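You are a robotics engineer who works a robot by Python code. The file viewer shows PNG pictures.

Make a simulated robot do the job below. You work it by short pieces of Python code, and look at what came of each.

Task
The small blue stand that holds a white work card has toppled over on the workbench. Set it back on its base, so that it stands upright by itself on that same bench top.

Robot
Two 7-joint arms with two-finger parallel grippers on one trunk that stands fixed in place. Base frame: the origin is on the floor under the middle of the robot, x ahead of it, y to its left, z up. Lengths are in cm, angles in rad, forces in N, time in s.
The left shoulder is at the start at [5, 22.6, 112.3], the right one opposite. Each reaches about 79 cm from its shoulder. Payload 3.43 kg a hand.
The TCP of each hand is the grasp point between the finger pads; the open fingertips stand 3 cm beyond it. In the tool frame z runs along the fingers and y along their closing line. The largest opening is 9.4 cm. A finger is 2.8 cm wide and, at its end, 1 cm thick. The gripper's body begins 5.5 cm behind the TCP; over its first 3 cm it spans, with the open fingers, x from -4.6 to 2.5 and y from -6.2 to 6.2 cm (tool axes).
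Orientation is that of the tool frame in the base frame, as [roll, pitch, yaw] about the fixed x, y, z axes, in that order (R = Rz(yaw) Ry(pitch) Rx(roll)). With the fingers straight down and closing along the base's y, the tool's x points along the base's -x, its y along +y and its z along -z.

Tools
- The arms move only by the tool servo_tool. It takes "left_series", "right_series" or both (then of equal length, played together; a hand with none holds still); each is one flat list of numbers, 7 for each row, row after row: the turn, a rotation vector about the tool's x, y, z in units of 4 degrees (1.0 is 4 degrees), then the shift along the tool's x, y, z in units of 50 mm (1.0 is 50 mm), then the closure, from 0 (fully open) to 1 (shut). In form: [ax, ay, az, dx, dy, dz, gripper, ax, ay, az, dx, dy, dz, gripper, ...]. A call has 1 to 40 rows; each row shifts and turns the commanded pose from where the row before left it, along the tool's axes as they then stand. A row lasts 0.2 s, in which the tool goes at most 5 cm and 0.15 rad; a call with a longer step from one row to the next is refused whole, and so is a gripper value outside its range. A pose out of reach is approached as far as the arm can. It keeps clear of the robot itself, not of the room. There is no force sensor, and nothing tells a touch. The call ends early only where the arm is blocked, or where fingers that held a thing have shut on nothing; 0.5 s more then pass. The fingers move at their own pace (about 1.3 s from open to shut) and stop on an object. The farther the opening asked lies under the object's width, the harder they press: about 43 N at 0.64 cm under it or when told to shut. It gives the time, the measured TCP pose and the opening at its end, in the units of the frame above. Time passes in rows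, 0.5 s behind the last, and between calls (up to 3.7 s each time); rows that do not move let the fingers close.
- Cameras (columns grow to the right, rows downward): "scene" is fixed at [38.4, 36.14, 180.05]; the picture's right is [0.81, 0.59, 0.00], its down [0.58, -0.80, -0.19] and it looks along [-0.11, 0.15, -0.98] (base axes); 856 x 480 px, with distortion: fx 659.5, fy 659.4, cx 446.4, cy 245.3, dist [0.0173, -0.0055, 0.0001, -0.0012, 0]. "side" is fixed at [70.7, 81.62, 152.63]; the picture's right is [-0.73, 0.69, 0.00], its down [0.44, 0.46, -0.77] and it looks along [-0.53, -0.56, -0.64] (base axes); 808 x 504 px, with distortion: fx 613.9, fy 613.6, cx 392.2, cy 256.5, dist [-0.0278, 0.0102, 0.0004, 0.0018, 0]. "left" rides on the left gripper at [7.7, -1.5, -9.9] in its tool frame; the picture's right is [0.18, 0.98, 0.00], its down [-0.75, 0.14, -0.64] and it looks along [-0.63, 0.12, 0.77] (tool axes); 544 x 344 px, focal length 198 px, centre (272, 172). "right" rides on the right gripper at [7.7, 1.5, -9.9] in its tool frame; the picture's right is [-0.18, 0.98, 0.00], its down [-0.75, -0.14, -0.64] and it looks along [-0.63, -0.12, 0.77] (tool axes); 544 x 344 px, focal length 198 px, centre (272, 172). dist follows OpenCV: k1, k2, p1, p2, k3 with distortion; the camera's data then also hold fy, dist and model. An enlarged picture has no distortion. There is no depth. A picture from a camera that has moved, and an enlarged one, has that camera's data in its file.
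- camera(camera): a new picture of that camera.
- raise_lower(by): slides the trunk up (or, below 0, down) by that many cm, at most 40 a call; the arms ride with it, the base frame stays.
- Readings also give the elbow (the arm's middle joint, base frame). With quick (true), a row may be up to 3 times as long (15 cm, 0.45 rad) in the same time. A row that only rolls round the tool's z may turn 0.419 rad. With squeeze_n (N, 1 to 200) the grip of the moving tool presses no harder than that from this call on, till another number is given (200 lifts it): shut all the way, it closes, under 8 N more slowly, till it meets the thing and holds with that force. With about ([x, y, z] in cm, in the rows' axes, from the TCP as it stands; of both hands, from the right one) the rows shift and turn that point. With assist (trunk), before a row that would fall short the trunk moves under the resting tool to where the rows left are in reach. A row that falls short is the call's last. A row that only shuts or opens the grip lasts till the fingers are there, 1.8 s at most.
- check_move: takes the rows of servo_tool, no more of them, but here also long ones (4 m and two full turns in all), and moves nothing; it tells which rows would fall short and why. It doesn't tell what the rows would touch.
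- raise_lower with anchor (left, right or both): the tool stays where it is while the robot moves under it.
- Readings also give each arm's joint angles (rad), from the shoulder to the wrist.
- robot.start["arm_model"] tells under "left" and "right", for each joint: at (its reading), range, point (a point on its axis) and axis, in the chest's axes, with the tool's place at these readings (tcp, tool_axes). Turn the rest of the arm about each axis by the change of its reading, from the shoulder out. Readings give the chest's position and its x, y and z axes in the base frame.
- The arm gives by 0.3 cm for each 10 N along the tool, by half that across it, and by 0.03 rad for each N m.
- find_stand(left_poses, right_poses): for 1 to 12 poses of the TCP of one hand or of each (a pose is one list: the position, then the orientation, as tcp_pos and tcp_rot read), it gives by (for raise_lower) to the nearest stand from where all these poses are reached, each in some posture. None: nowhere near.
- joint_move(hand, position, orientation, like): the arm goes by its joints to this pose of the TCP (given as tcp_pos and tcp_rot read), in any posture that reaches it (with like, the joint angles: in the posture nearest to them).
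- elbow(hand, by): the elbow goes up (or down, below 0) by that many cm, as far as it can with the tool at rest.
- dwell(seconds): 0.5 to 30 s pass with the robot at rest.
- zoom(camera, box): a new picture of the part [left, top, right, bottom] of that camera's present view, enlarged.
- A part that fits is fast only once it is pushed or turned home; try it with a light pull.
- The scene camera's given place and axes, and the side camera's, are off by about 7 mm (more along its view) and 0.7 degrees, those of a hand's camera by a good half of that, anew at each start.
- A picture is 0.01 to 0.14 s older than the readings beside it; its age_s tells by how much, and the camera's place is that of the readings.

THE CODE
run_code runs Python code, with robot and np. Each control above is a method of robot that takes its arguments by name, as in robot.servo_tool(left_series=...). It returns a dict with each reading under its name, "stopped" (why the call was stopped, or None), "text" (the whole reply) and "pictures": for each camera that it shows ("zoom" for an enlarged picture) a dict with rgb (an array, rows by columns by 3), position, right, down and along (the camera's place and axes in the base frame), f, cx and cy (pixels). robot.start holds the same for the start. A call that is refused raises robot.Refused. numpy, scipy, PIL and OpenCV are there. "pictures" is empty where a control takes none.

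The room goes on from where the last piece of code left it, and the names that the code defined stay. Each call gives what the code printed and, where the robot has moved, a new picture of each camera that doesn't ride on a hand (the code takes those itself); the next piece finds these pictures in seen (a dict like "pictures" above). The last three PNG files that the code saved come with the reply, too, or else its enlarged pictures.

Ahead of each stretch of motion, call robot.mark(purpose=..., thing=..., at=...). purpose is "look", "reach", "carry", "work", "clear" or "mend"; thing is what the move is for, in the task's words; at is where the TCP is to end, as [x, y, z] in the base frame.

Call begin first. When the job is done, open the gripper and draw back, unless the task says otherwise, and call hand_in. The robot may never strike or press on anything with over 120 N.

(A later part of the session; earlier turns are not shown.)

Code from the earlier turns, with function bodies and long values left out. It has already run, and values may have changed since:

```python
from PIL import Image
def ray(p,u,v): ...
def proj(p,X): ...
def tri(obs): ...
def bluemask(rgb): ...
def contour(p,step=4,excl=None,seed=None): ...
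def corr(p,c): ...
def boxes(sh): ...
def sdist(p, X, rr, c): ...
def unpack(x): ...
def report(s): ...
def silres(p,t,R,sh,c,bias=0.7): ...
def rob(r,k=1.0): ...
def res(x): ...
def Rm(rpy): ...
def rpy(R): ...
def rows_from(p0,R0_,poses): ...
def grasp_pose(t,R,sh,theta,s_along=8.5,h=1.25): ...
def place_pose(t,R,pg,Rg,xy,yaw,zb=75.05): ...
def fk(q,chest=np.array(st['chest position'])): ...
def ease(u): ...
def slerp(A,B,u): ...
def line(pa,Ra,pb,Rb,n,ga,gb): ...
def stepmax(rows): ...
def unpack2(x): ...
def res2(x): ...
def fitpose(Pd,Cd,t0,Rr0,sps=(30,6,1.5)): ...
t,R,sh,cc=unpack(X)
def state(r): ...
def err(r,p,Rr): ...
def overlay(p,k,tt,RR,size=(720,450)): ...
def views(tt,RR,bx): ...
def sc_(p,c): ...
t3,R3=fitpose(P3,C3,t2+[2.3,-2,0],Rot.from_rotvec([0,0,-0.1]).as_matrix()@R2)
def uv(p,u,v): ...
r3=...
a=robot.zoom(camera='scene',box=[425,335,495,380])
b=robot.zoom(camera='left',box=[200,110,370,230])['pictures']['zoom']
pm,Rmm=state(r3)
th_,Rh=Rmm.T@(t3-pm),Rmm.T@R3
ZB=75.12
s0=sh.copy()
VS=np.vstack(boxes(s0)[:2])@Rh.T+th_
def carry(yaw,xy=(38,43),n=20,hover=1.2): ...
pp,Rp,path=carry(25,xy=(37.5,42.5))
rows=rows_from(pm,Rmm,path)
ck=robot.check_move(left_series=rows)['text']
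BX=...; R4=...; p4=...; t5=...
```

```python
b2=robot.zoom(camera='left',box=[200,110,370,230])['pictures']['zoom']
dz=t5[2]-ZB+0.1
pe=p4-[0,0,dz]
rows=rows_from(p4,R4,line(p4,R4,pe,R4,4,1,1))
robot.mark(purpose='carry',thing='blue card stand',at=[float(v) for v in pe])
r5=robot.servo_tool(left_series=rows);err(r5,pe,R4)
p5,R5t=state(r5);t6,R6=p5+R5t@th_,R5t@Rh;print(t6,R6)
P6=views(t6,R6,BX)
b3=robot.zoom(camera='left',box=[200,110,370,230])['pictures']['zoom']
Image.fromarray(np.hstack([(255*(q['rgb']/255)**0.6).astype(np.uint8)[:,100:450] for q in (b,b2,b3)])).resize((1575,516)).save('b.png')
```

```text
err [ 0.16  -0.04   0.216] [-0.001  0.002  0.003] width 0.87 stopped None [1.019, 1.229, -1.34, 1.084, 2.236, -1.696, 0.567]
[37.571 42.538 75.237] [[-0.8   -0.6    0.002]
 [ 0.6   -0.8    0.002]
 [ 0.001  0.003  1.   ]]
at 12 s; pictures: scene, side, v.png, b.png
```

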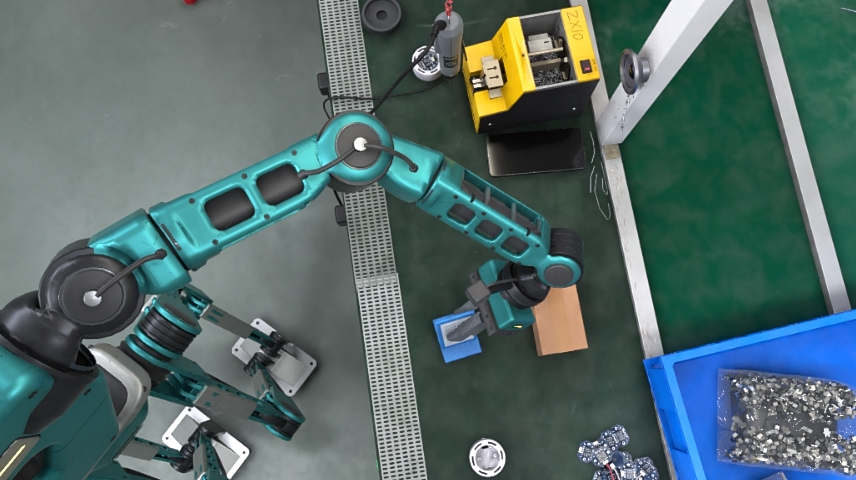

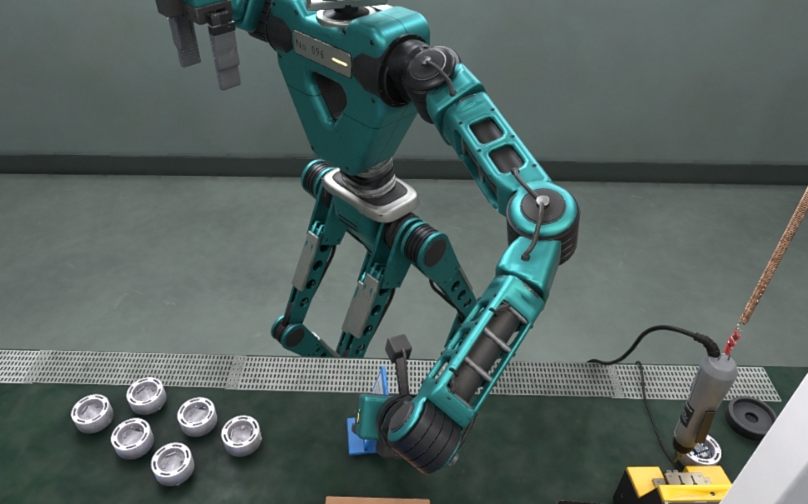

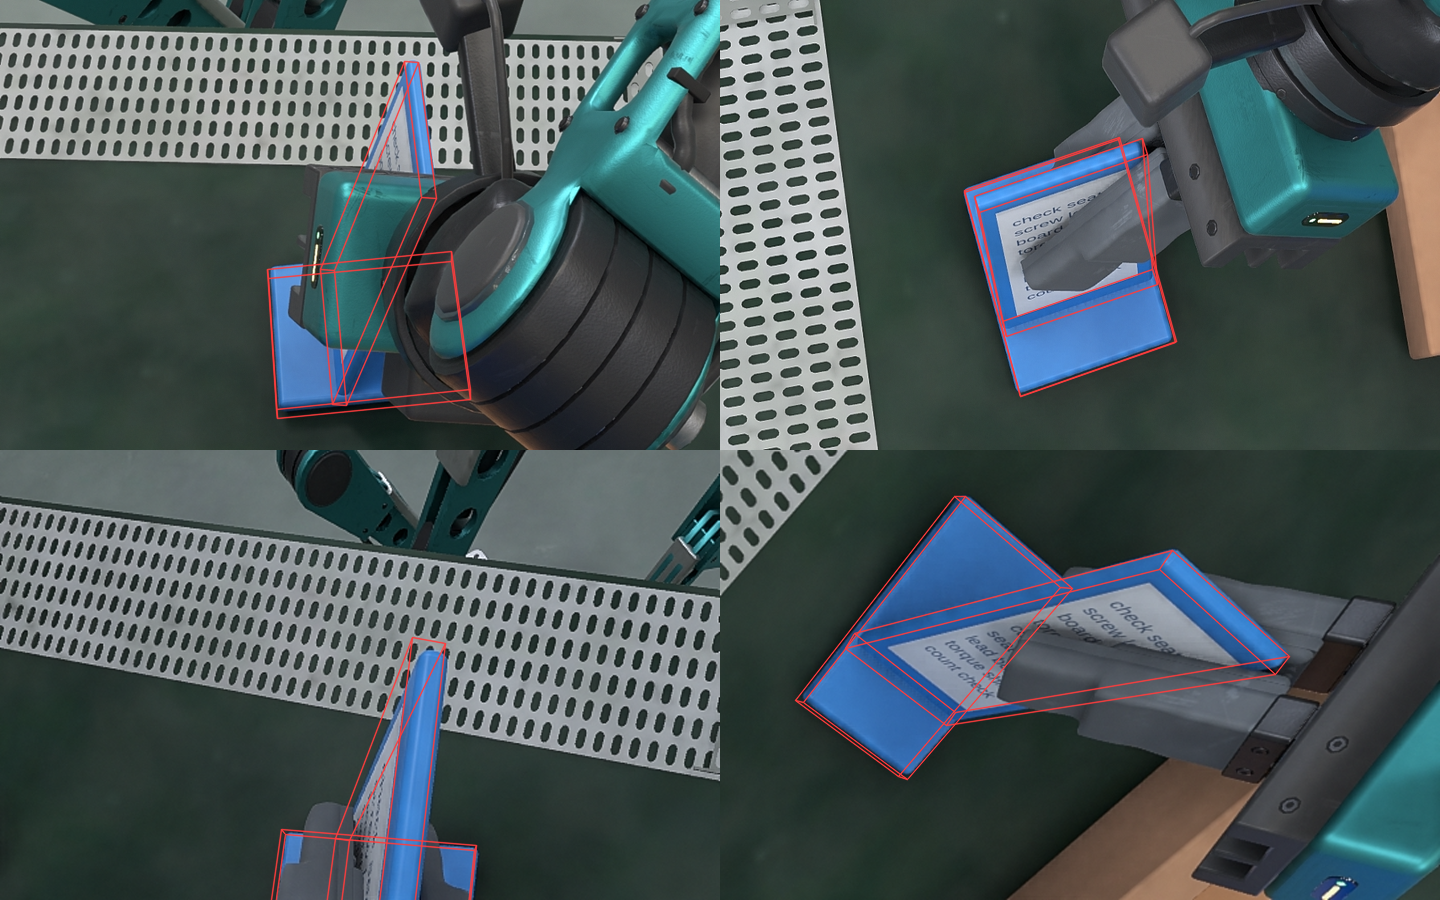

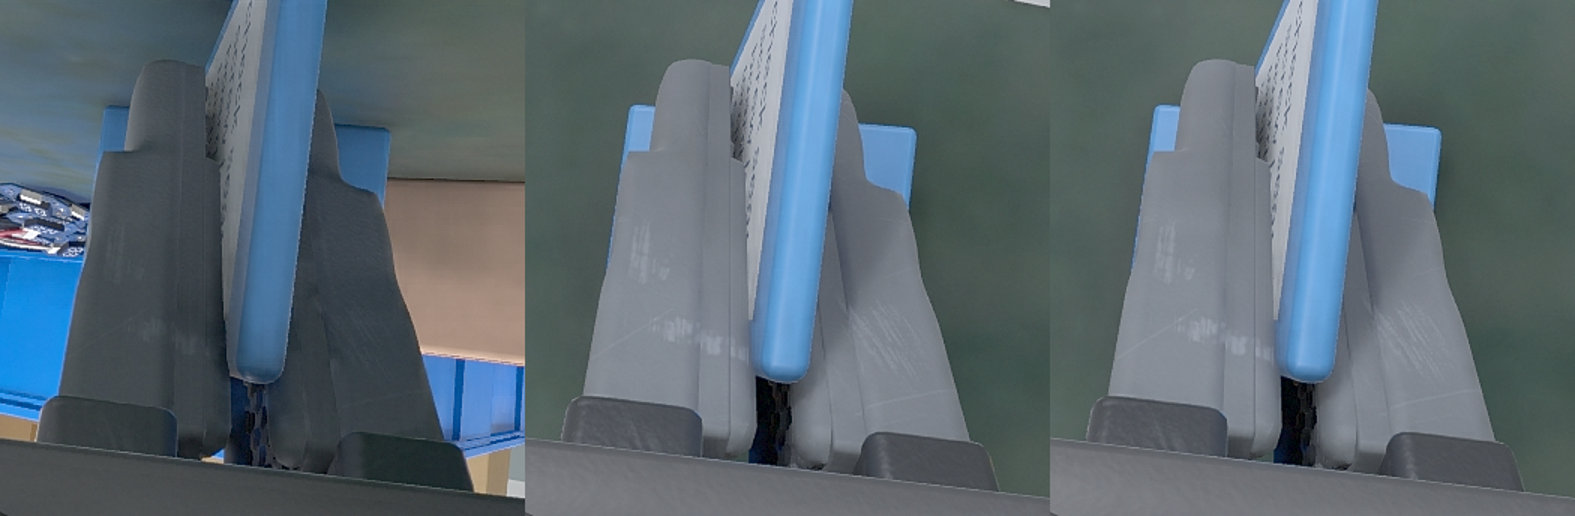

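```python
pr=p5+R5t@np.array([6,0,-12.])
rows=[0,0,0,0,0,0,0.55]+rows_from(p5,R5t,line(p5,R5t,pr,R5t,8,0.55,0.0))
ck=robot.check_move(left_series=rows)['text'];print(ck,pr,stepmax(rows))
if 'every row' in ck:
    robot.mark(purpose='clear',thing='blue card stand',at=[float(v) for v in pr])
    r6=robot.servo_tool(left_series=rows);err(r6,pr,R5t)
    BX['l']=[150,0,400,158]
    P7=views(t6,R6,BX)
```

```text
every row is in reach [37.229 49.52  95.825] (np.float64(0.0), np.float64(2.463168631464623))
err [-0.129 -0.04   0.035] [ 0.001 -0.004 -0.001] width 9.17 stopped None [1.374, 1.3, -1.421, 0.983, 2.22, -2.007, 0.623]
at 15 s; pictures: scene, side, v.png
```

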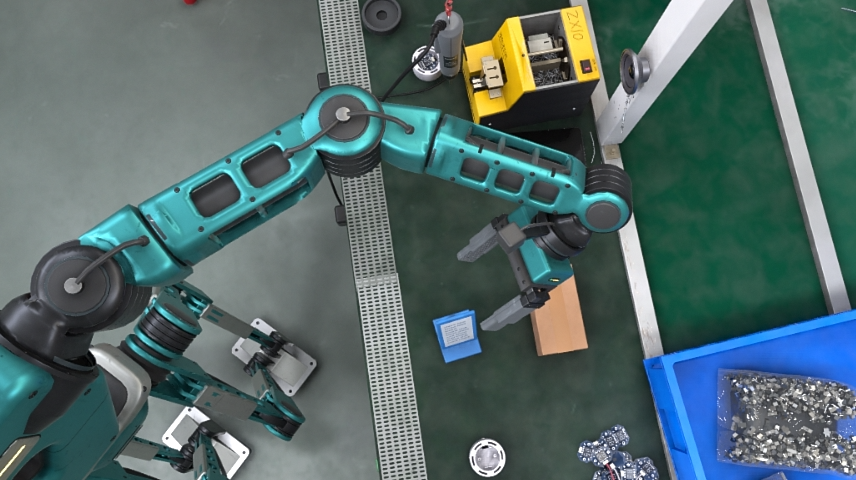

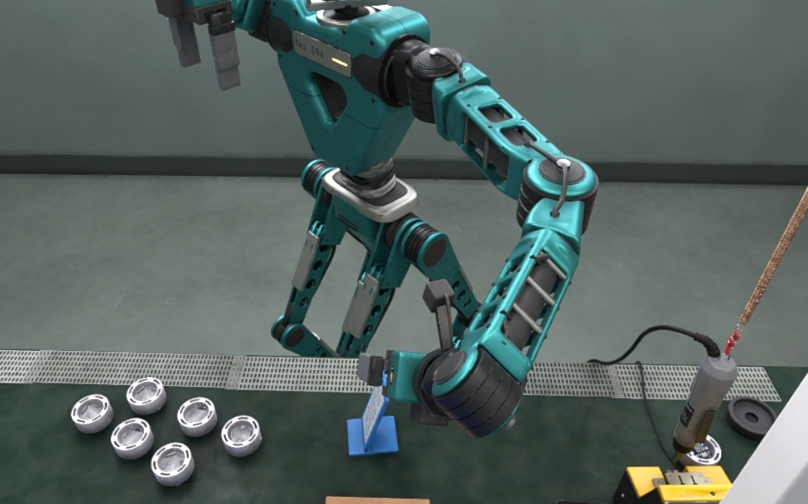

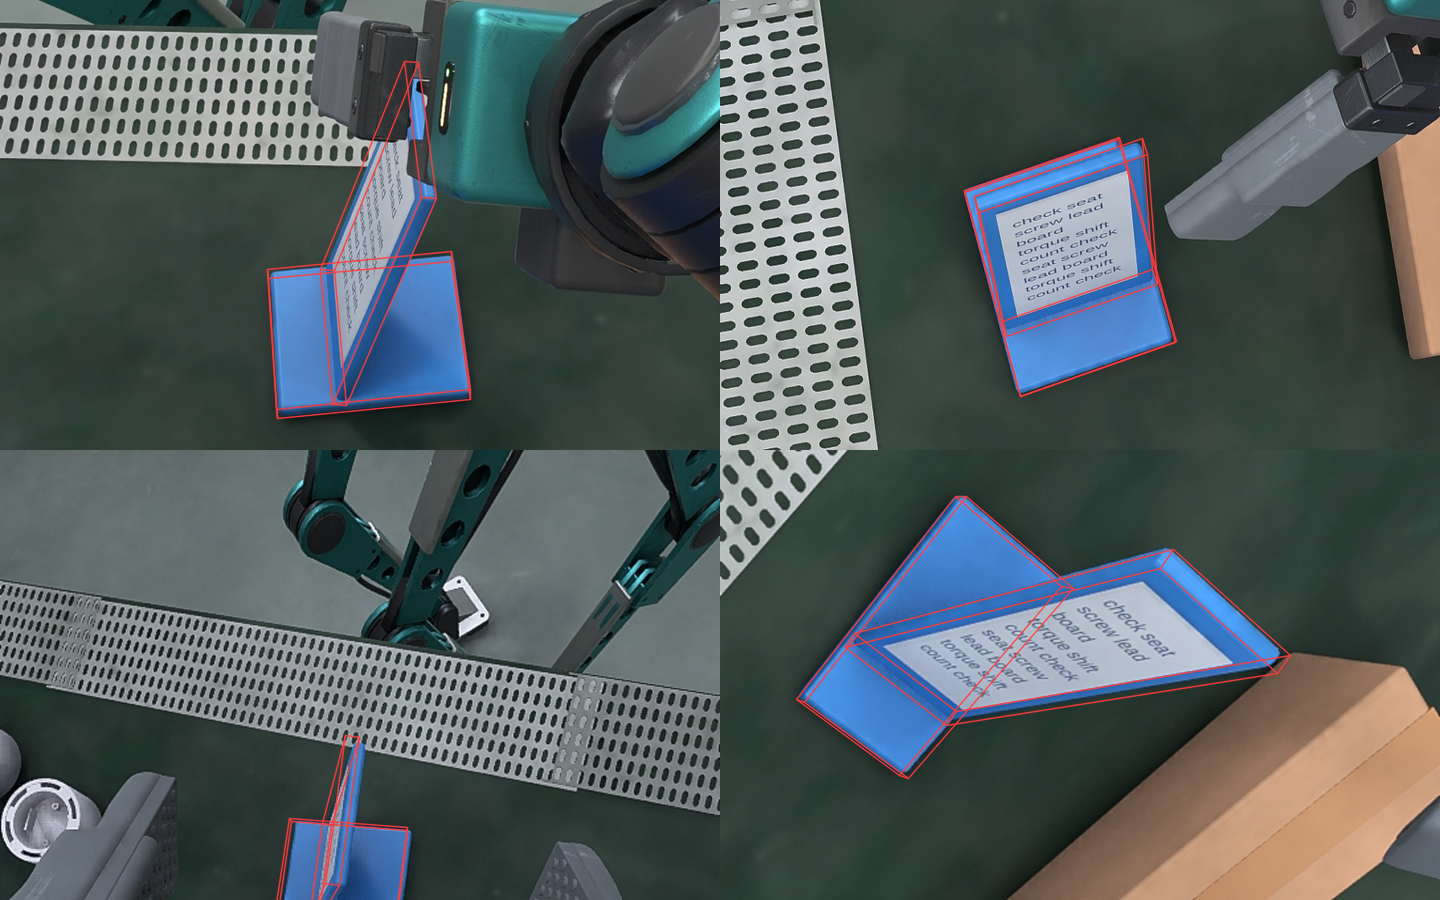

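```python
for k,cam in (('scene','scene'),('r','right')):
    z=robot.zoom(camera=cam,box=BX[k])['pictures']['zoom']
    print(k,np.argwhere(bluemask(z['rgb'])).mean(0)-np.argwhere(bluemask(P7[k]['rgb'])).mean(0))
p6,R6t=state(r6);V=np.vstack(boxes(s0)[:2])@R6.T+t6
print('fingertip clearance',min(np.linalg.norm(V-(p6+R6t@[0,y,3]),axis=1).min() for y in(-4.6,4.6)))
```

```text
scene [ 0.098 -0.131]
r [-0.739 -1.881]
fingertip clearance 8.031316661255072
at 15 s; pictures: 099_zoom.png, 100_zoom.png
```

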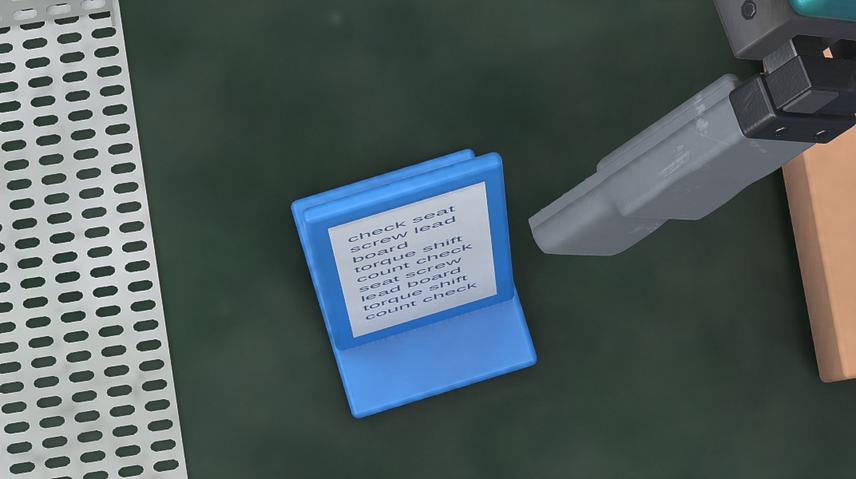

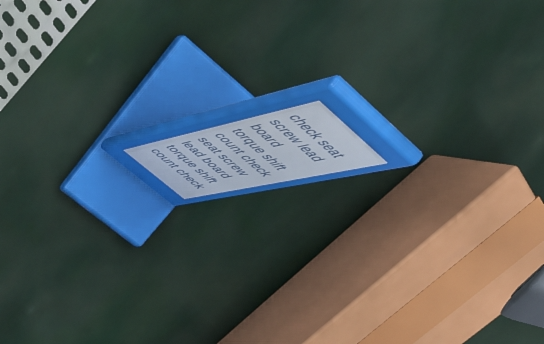

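Request:
hand_in()

```text
Handed in.
```

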